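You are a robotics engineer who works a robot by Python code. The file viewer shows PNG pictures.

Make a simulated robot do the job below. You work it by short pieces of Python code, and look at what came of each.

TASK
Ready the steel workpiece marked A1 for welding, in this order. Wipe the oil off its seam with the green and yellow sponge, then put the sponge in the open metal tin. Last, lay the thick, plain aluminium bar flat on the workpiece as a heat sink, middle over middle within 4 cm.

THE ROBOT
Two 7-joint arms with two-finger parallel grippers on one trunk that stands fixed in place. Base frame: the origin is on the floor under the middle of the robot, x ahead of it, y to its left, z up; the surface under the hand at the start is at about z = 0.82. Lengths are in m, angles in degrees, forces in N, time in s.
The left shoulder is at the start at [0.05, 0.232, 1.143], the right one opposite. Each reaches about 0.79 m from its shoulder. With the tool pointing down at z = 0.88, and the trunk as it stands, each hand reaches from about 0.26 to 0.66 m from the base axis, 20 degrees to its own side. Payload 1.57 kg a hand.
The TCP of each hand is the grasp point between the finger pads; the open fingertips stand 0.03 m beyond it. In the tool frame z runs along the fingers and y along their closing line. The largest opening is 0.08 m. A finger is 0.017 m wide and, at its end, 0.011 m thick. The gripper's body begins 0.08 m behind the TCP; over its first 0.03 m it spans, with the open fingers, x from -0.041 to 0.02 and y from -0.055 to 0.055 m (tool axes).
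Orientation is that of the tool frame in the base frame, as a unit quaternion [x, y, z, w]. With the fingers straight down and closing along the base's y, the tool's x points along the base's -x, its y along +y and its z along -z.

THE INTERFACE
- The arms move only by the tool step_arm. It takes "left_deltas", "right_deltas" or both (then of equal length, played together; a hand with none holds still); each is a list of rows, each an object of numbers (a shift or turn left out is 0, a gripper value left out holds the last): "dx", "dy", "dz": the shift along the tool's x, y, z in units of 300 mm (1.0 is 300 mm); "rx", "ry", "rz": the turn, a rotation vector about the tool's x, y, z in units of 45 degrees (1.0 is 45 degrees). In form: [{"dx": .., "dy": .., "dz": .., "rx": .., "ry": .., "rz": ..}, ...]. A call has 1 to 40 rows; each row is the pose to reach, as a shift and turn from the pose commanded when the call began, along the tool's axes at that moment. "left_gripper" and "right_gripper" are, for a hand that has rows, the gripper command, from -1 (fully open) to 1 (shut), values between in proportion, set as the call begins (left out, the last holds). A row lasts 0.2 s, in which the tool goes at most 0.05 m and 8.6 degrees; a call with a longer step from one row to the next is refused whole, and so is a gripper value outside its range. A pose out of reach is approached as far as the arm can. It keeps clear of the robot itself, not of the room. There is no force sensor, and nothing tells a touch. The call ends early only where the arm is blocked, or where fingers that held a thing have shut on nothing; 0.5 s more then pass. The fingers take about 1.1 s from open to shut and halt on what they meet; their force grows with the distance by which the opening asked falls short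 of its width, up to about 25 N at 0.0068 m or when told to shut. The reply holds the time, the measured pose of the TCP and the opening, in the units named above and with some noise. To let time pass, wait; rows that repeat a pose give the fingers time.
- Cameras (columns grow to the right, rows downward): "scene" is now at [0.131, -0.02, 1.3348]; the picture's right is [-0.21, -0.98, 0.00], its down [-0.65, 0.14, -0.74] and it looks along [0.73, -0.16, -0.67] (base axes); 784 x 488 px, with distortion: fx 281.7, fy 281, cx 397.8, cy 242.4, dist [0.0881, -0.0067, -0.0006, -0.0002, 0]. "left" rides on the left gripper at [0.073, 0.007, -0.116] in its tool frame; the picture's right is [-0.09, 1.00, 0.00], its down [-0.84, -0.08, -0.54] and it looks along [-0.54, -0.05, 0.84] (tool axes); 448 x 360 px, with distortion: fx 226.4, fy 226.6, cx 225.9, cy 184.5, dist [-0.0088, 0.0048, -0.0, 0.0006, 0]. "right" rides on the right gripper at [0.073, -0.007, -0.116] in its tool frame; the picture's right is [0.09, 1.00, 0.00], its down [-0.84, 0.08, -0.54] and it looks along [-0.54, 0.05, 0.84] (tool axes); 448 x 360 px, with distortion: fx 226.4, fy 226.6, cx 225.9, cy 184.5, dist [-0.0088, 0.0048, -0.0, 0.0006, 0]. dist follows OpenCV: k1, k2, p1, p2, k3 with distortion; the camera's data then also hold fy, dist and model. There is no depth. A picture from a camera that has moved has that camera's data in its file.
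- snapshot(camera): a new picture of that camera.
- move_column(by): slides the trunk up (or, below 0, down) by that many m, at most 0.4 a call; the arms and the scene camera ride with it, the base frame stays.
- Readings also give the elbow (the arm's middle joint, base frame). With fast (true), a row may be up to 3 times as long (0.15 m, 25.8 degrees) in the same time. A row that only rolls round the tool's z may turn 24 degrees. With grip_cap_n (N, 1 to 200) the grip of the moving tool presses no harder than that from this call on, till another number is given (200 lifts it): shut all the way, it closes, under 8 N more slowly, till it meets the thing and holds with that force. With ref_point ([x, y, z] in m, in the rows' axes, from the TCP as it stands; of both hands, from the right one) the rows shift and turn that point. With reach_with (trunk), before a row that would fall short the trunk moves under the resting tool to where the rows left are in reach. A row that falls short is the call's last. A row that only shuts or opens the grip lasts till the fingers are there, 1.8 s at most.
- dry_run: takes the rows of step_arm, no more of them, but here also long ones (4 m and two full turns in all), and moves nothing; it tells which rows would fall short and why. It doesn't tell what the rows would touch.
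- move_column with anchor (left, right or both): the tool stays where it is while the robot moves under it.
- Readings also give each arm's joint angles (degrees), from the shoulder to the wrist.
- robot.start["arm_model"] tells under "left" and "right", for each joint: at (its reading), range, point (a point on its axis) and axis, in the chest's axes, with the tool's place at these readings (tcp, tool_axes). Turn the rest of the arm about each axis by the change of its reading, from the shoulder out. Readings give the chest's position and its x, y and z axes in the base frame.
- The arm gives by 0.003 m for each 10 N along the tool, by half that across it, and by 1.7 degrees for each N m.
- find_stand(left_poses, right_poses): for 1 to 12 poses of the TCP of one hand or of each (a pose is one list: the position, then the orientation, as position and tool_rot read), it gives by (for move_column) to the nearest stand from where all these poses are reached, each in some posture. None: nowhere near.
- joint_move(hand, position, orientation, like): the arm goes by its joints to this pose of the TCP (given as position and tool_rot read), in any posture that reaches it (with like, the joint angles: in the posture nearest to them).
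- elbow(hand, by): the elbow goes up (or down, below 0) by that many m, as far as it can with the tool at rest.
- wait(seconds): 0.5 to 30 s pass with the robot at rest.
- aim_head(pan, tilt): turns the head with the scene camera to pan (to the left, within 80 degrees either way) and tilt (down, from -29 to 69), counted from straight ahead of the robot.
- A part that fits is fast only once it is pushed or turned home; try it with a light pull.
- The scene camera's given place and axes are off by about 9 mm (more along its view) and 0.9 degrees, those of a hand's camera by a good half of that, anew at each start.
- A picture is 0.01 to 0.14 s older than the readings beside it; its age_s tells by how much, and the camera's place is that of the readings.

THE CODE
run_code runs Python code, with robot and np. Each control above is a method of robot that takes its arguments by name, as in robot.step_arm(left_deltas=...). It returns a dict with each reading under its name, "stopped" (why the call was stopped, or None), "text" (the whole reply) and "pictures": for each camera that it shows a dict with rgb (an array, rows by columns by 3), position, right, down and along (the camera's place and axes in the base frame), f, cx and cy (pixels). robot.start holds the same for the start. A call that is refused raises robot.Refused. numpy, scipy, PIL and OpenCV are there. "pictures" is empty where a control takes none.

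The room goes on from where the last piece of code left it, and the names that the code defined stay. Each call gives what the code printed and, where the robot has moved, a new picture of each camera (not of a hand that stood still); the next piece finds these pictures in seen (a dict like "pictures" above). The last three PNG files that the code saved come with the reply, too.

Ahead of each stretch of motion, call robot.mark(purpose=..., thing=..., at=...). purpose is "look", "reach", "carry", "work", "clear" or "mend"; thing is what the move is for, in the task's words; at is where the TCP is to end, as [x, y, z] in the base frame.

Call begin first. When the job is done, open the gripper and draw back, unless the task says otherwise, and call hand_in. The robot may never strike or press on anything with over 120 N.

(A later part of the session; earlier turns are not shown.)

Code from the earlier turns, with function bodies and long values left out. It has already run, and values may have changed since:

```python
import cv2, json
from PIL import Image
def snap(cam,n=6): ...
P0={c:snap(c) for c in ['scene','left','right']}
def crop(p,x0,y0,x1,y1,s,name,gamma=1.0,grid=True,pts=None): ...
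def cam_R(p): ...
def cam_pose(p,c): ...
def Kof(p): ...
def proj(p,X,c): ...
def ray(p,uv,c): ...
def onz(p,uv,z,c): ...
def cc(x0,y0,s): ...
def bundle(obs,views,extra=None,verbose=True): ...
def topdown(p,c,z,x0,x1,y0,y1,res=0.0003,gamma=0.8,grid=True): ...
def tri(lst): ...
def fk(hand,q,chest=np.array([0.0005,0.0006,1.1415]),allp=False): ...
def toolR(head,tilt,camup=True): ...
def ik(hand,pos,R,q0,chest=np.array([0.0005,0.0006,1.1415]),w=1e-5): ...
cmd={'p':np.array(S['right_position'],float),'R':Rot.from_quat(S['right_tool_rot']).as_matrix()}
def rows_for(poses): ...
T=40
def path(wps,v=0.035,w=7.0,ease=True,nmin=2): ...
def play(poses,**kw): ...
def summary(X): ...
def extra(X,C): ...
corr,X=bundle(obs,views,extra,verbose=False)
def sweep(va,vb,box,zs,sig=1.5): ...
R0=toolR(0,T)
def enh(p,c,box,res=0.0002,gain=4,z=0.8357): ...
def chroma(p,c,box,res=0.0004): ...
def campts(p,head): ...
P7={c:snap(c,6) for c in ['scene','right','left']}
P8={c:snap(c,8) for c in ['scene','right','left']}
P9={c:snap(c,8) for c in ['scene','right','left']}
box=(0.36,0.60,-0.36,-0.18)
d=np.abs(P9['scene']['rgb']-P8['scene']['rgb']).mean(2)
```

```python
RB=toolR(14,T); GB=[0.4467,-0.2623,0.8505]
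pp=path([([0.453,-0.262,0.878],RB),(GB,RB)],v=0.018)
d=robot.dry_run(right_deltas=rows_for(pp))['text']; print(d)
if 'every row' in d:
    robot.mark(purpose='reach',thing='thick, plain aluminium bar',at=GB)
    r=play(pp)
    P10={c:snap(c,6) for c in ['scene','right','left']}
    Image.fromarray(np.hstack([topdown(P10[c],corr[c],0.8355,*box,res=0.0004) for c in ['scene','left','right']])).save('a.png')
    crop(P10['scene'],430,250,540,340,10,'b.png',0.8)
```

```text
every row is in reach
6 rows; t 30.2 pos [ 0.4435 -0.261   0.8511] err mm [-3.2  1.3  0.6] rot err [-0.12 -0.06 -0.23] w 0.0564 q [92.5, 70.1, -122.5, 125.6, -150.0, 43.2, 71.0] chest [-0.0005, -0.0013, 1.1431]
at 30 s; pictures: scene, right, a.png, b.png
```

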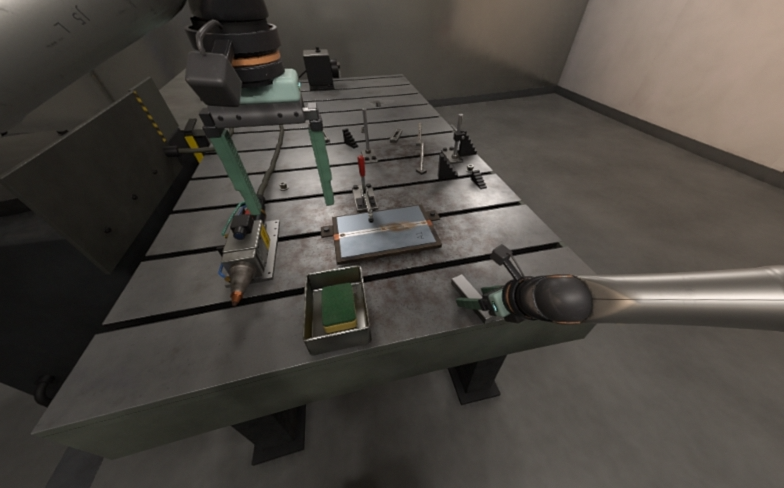

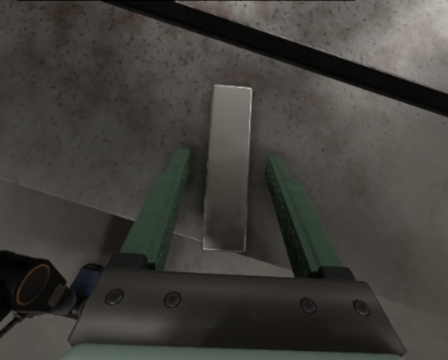

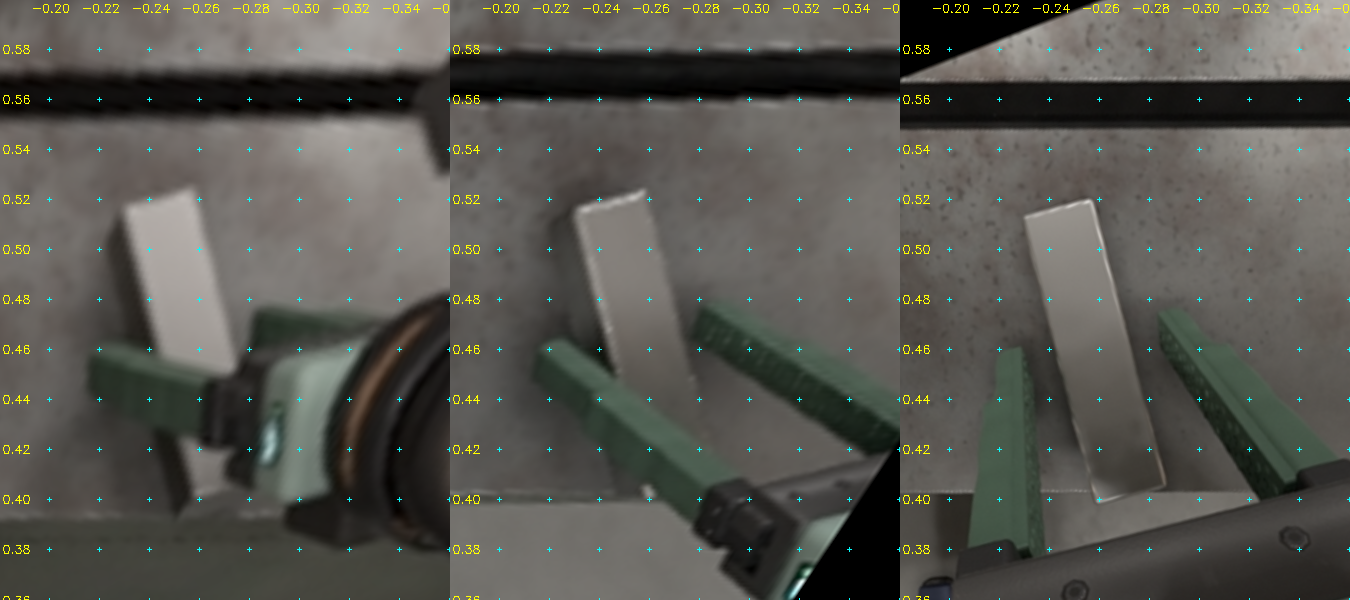

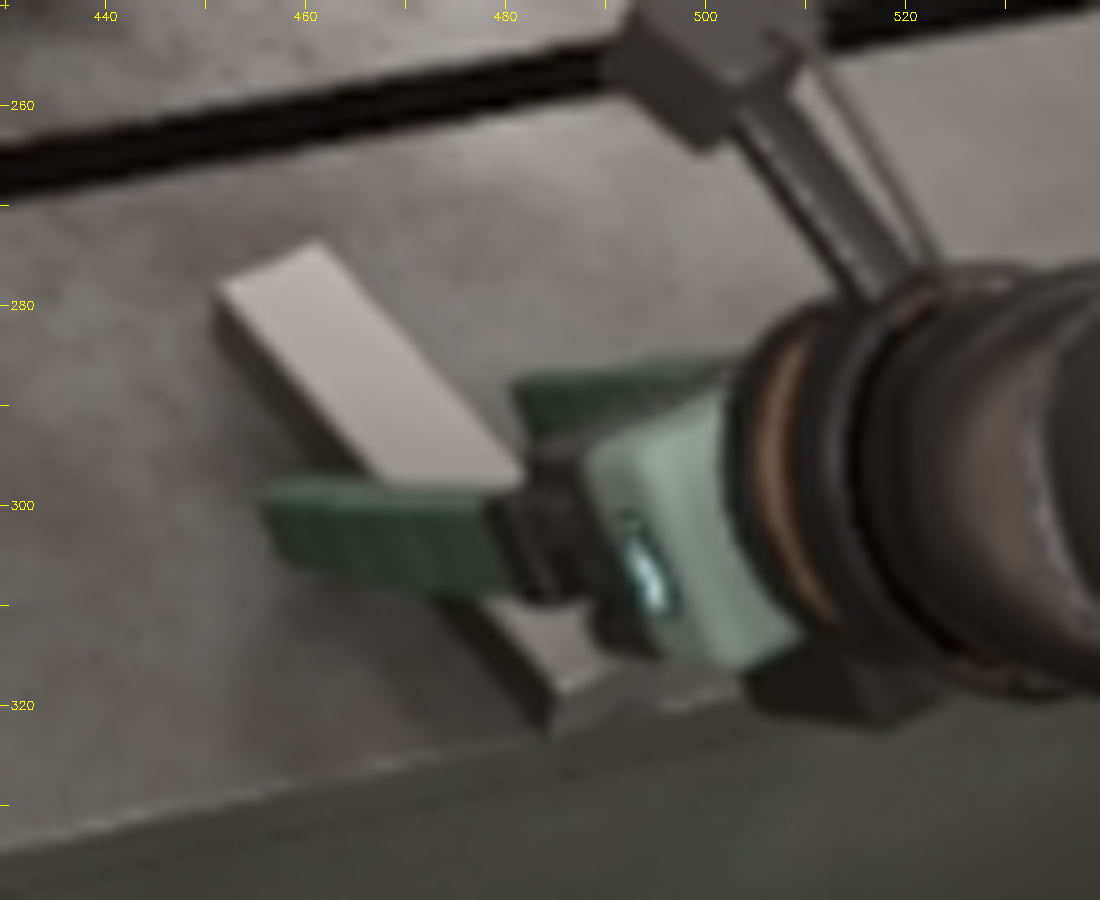

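```python
robot.mark(purpose='reach',thing='thick, plain aluminium bar',at=GB)
r=play([(cmd['p'],cmd['R'])],right_gripper=1)
P11={'right':snap('right',3)}
PB=[0.7155,-0.1305,0.8660]
if 0.024<r['right_width']<0.033 and not r['stopped']:
    robot.mark(purpose='carry',thing='thick, plain aluminium bar',at=PB)
    r=play(path([([0.455,-0.260,0.882],RB),([0.59,-0.20,0.897],toolR(6,T)),([0.70,-0.136,0.893],R0),([PB[0],PB[1],0.879],R0)],v=0.03))
    P12={c:snap(c,6) for c in ['scene','right','left']}
    Image.fromarray(topdown(P12['right'],corr['right'],0.8357,0.62,0.88,-0.26,0.04)).save('a.png')
    Image.fromarray(cv2.resize(np.hstack([P['right']['rgb'][60:280,170:290] for P in (P11,P12)]).astype(np.uint8),None,fx=4,fy=4,interpolation=cv2.INTER_CUBIC)).save('b.png')
```

```text
1 rows; t 30.9 pos [ 0.4436 -0.2609  0.851 ] err mm [-3.1  1.4  0.5] rot err [-0.13  0.05 -0.23] w 0.0295 q [92.5, 70.1, -122.5, 125.6, -150.0, 43.2, 71.1] chest [-0.0005, -0.0013, 1.1431]
13 rows; t 34.0 pos [ 0.713  -0.1309  0.881 ] err mm [-2.5 -0.4  2. ] rot err [-0.04  0.23  0.11] w 0.0293 q [85.8, 11.4, -107.1, 47.1, -112.5, 44.4, 52.1] chest [0.0006, -0.0003, 1.1427]
at 34 s; pictures: scene, right, a.png, b.png
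```

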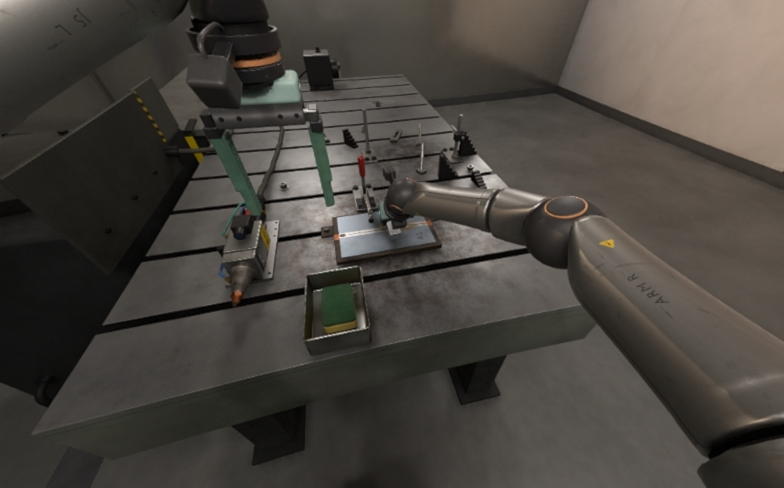

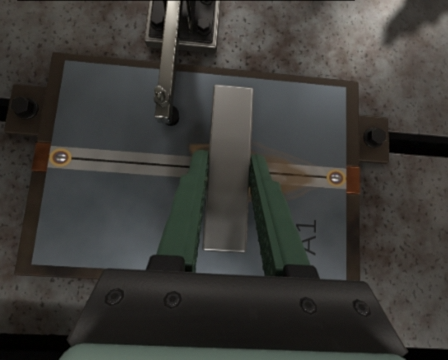

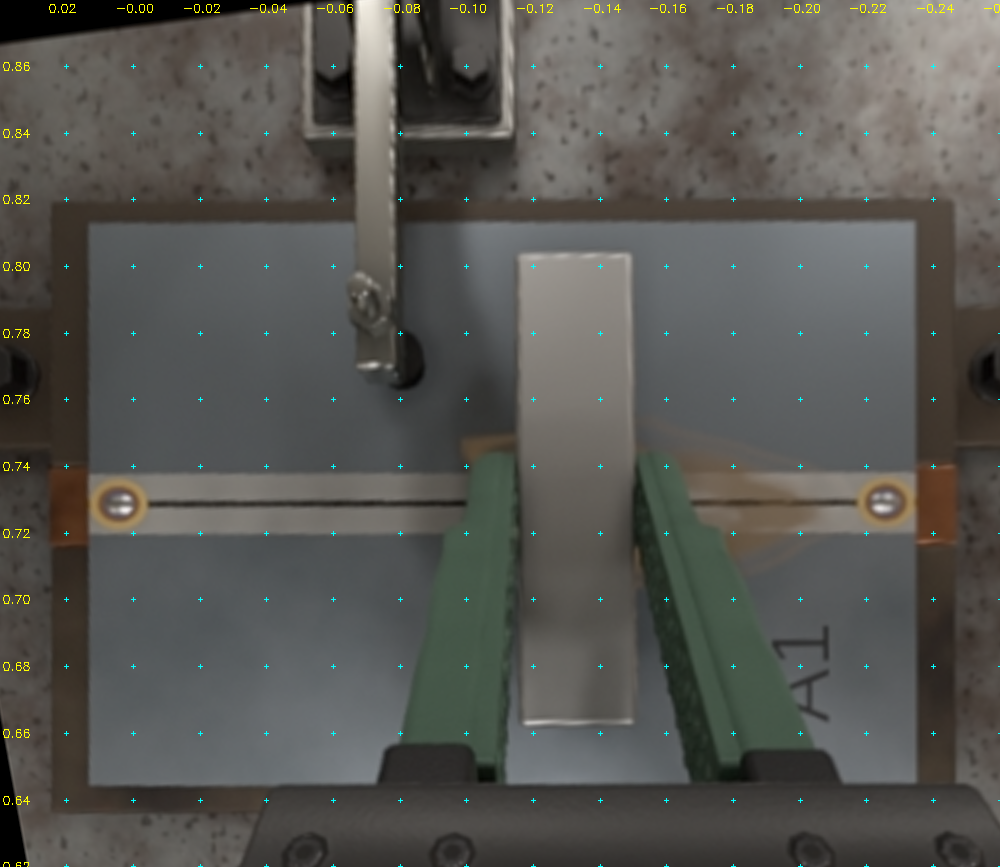

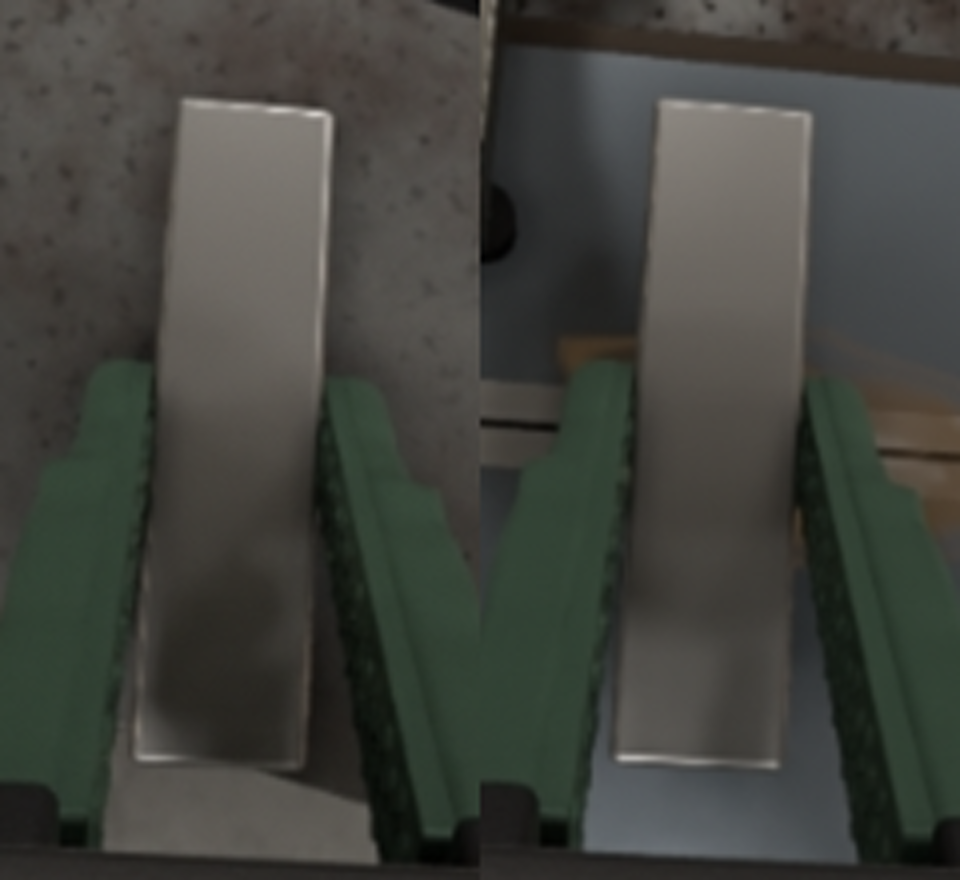

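```python
PB=[0.7160,-0.1300,0.8652]
robot.mark(purpose='carry',thing='thick, plain aluminium bar',at=PB)
r=play(path([(PB,R0)],v=0.007))
END=[0.60,-0.22,0.99]
robot.mark(purpose='clear',thing='thick, plain aluminium bar',at=END)
r=play([(cmd['p'],cmd['R'])],right_gripper=-0.3)
P13={c:snap(c,6) for c in ['right']}
Image.fromarray(topdown(P13['right'],corr['right'],0.851,0.62,0.88,-0.26,0.04)).save('a.png')
```

```text
2 rows; t 34.8 pos [ 0.7143 -0.1296  0.8667] err mm [-1.7  0.4  1.5] rot err [-0.15  0.01  0.07] w 0.0299 q [84.2, 10.2, -107.1, 44.5, -112.6, 43.0, 51.4] chest [0.0004, -0.0002, 1.1428]
1 rows; t 35.6 pos [ 0.7142 -0.13    0.8676] err mm [-1.8  0.   2.4] rot err [-0.15  0.01  0.07] w 0.0517 q [84.1, 10.2, -107.2, 44.5, -112.7, 42.9, 51.5] chest [0.0005, -0.0002, 1.1427]
at 36 s; pictures: scene, right, a.png
```

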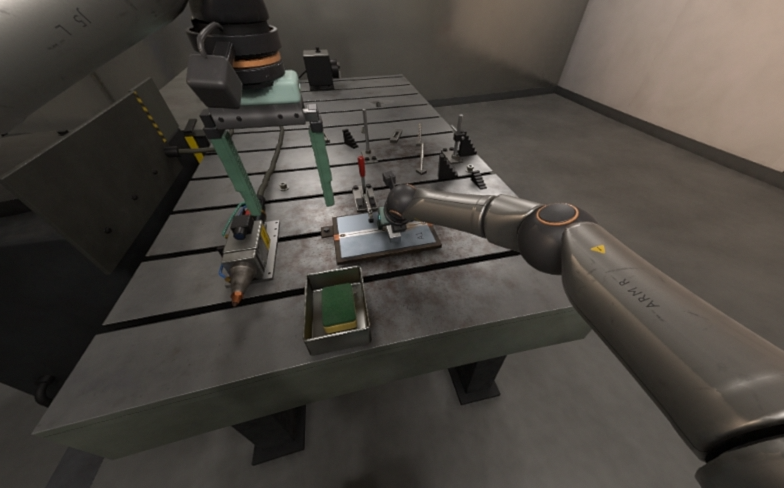

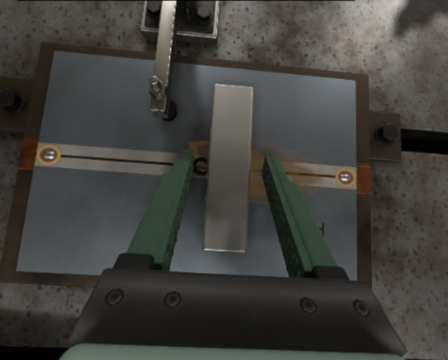

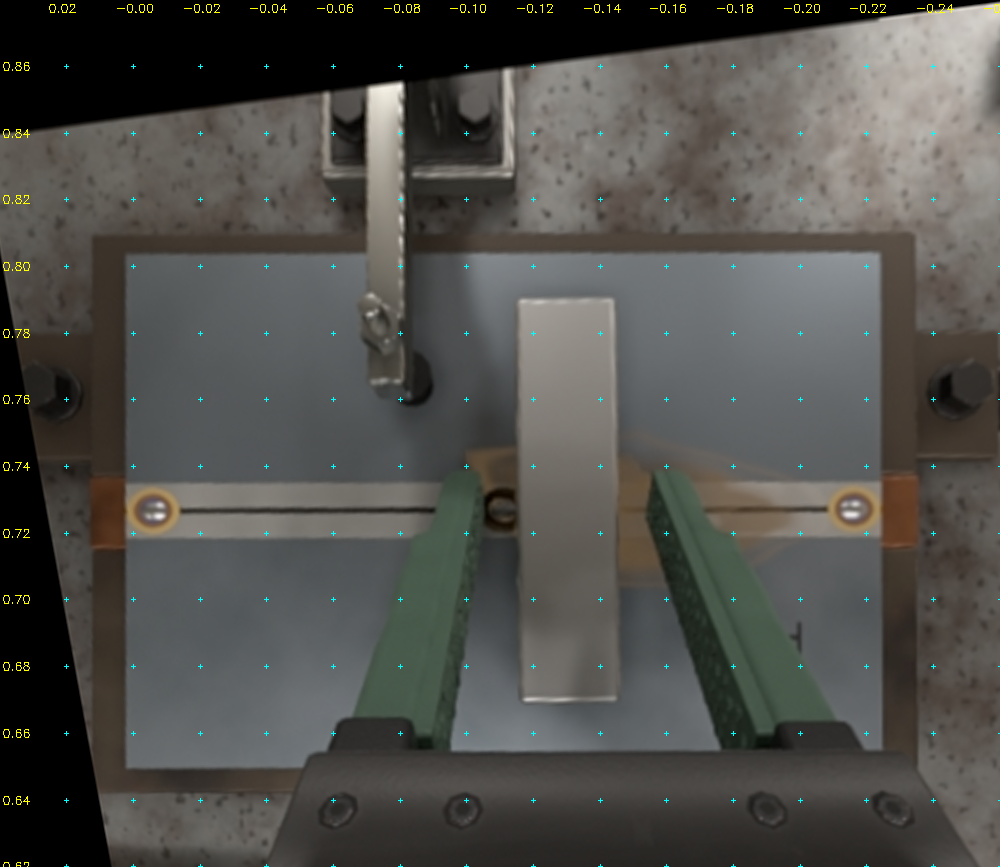

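```python
END=[0.60,-0.24,0.99]
robot.mark(purpose='clear',thing='thick, plain aluminium bar',at=END)
r=play(path([([0.69,-0.130,0.91],R0),(END,R0)],v=0.035),right_gripper=-1)
PF={c:snap(c,8) for c in ['scene','right','left']}
crop(PF['scene'],295,150,495,360,5,'a.png',0.8)
Image.fromarray(np.hstack([topdown(PF[c],corr[c],0.851,0.62,0.84,-0.24,0.02,res=0.0006) for c in ['scene','left','right']])).save('b.png')
Image.fromarray(np.clip(np.abs(PF['scene']['rgb']-P0['scene']['rgb'])*3,0,255).astype(np.uint8)).save('c.png')
```

```text
8 rows; t 37.6 pos [ 0.6014 -0.2408  0.99  ] err mm [ 1.4 -0.8  0. ] rot err [-0.08  0.01  0.22] w 0.0796 q [105.8, 46.6, -110.0, 96.7, -114.9, 56.3, 60.7] chest [0.0005, -0.0003, 1.1422]
at 38 s; pictures: scene, right, a.png, b.png, c.png
```

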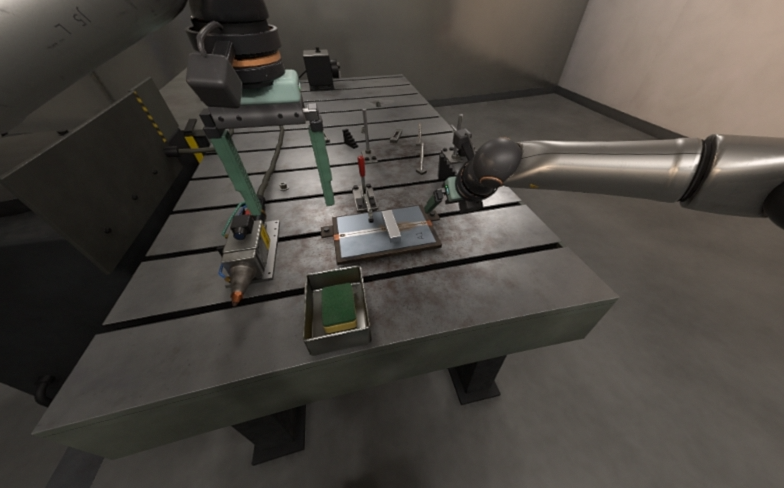

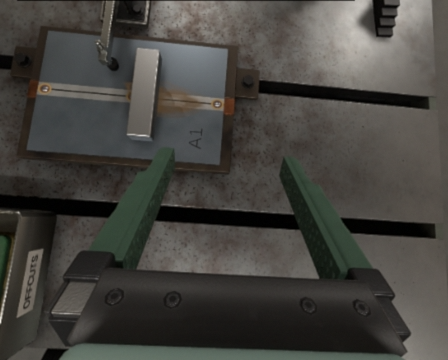

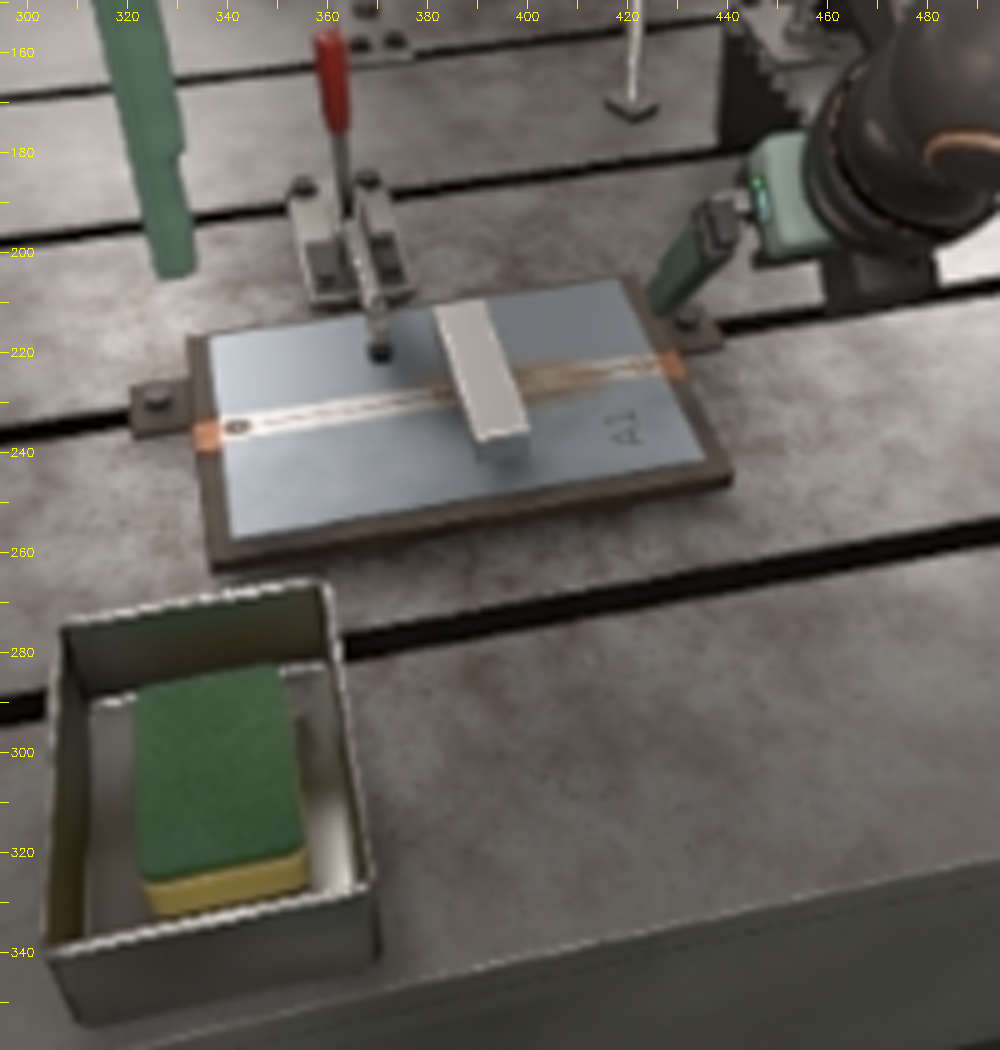

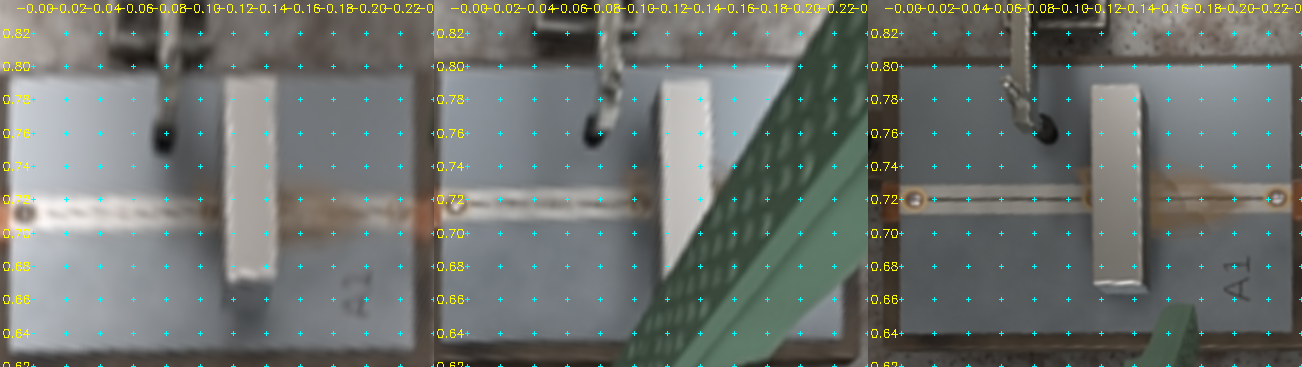

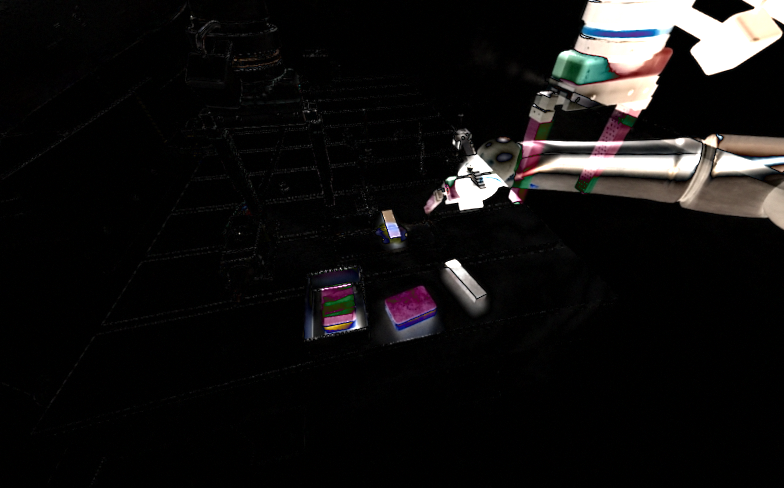

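Request:
hand_in()

```text
Handed in.
```

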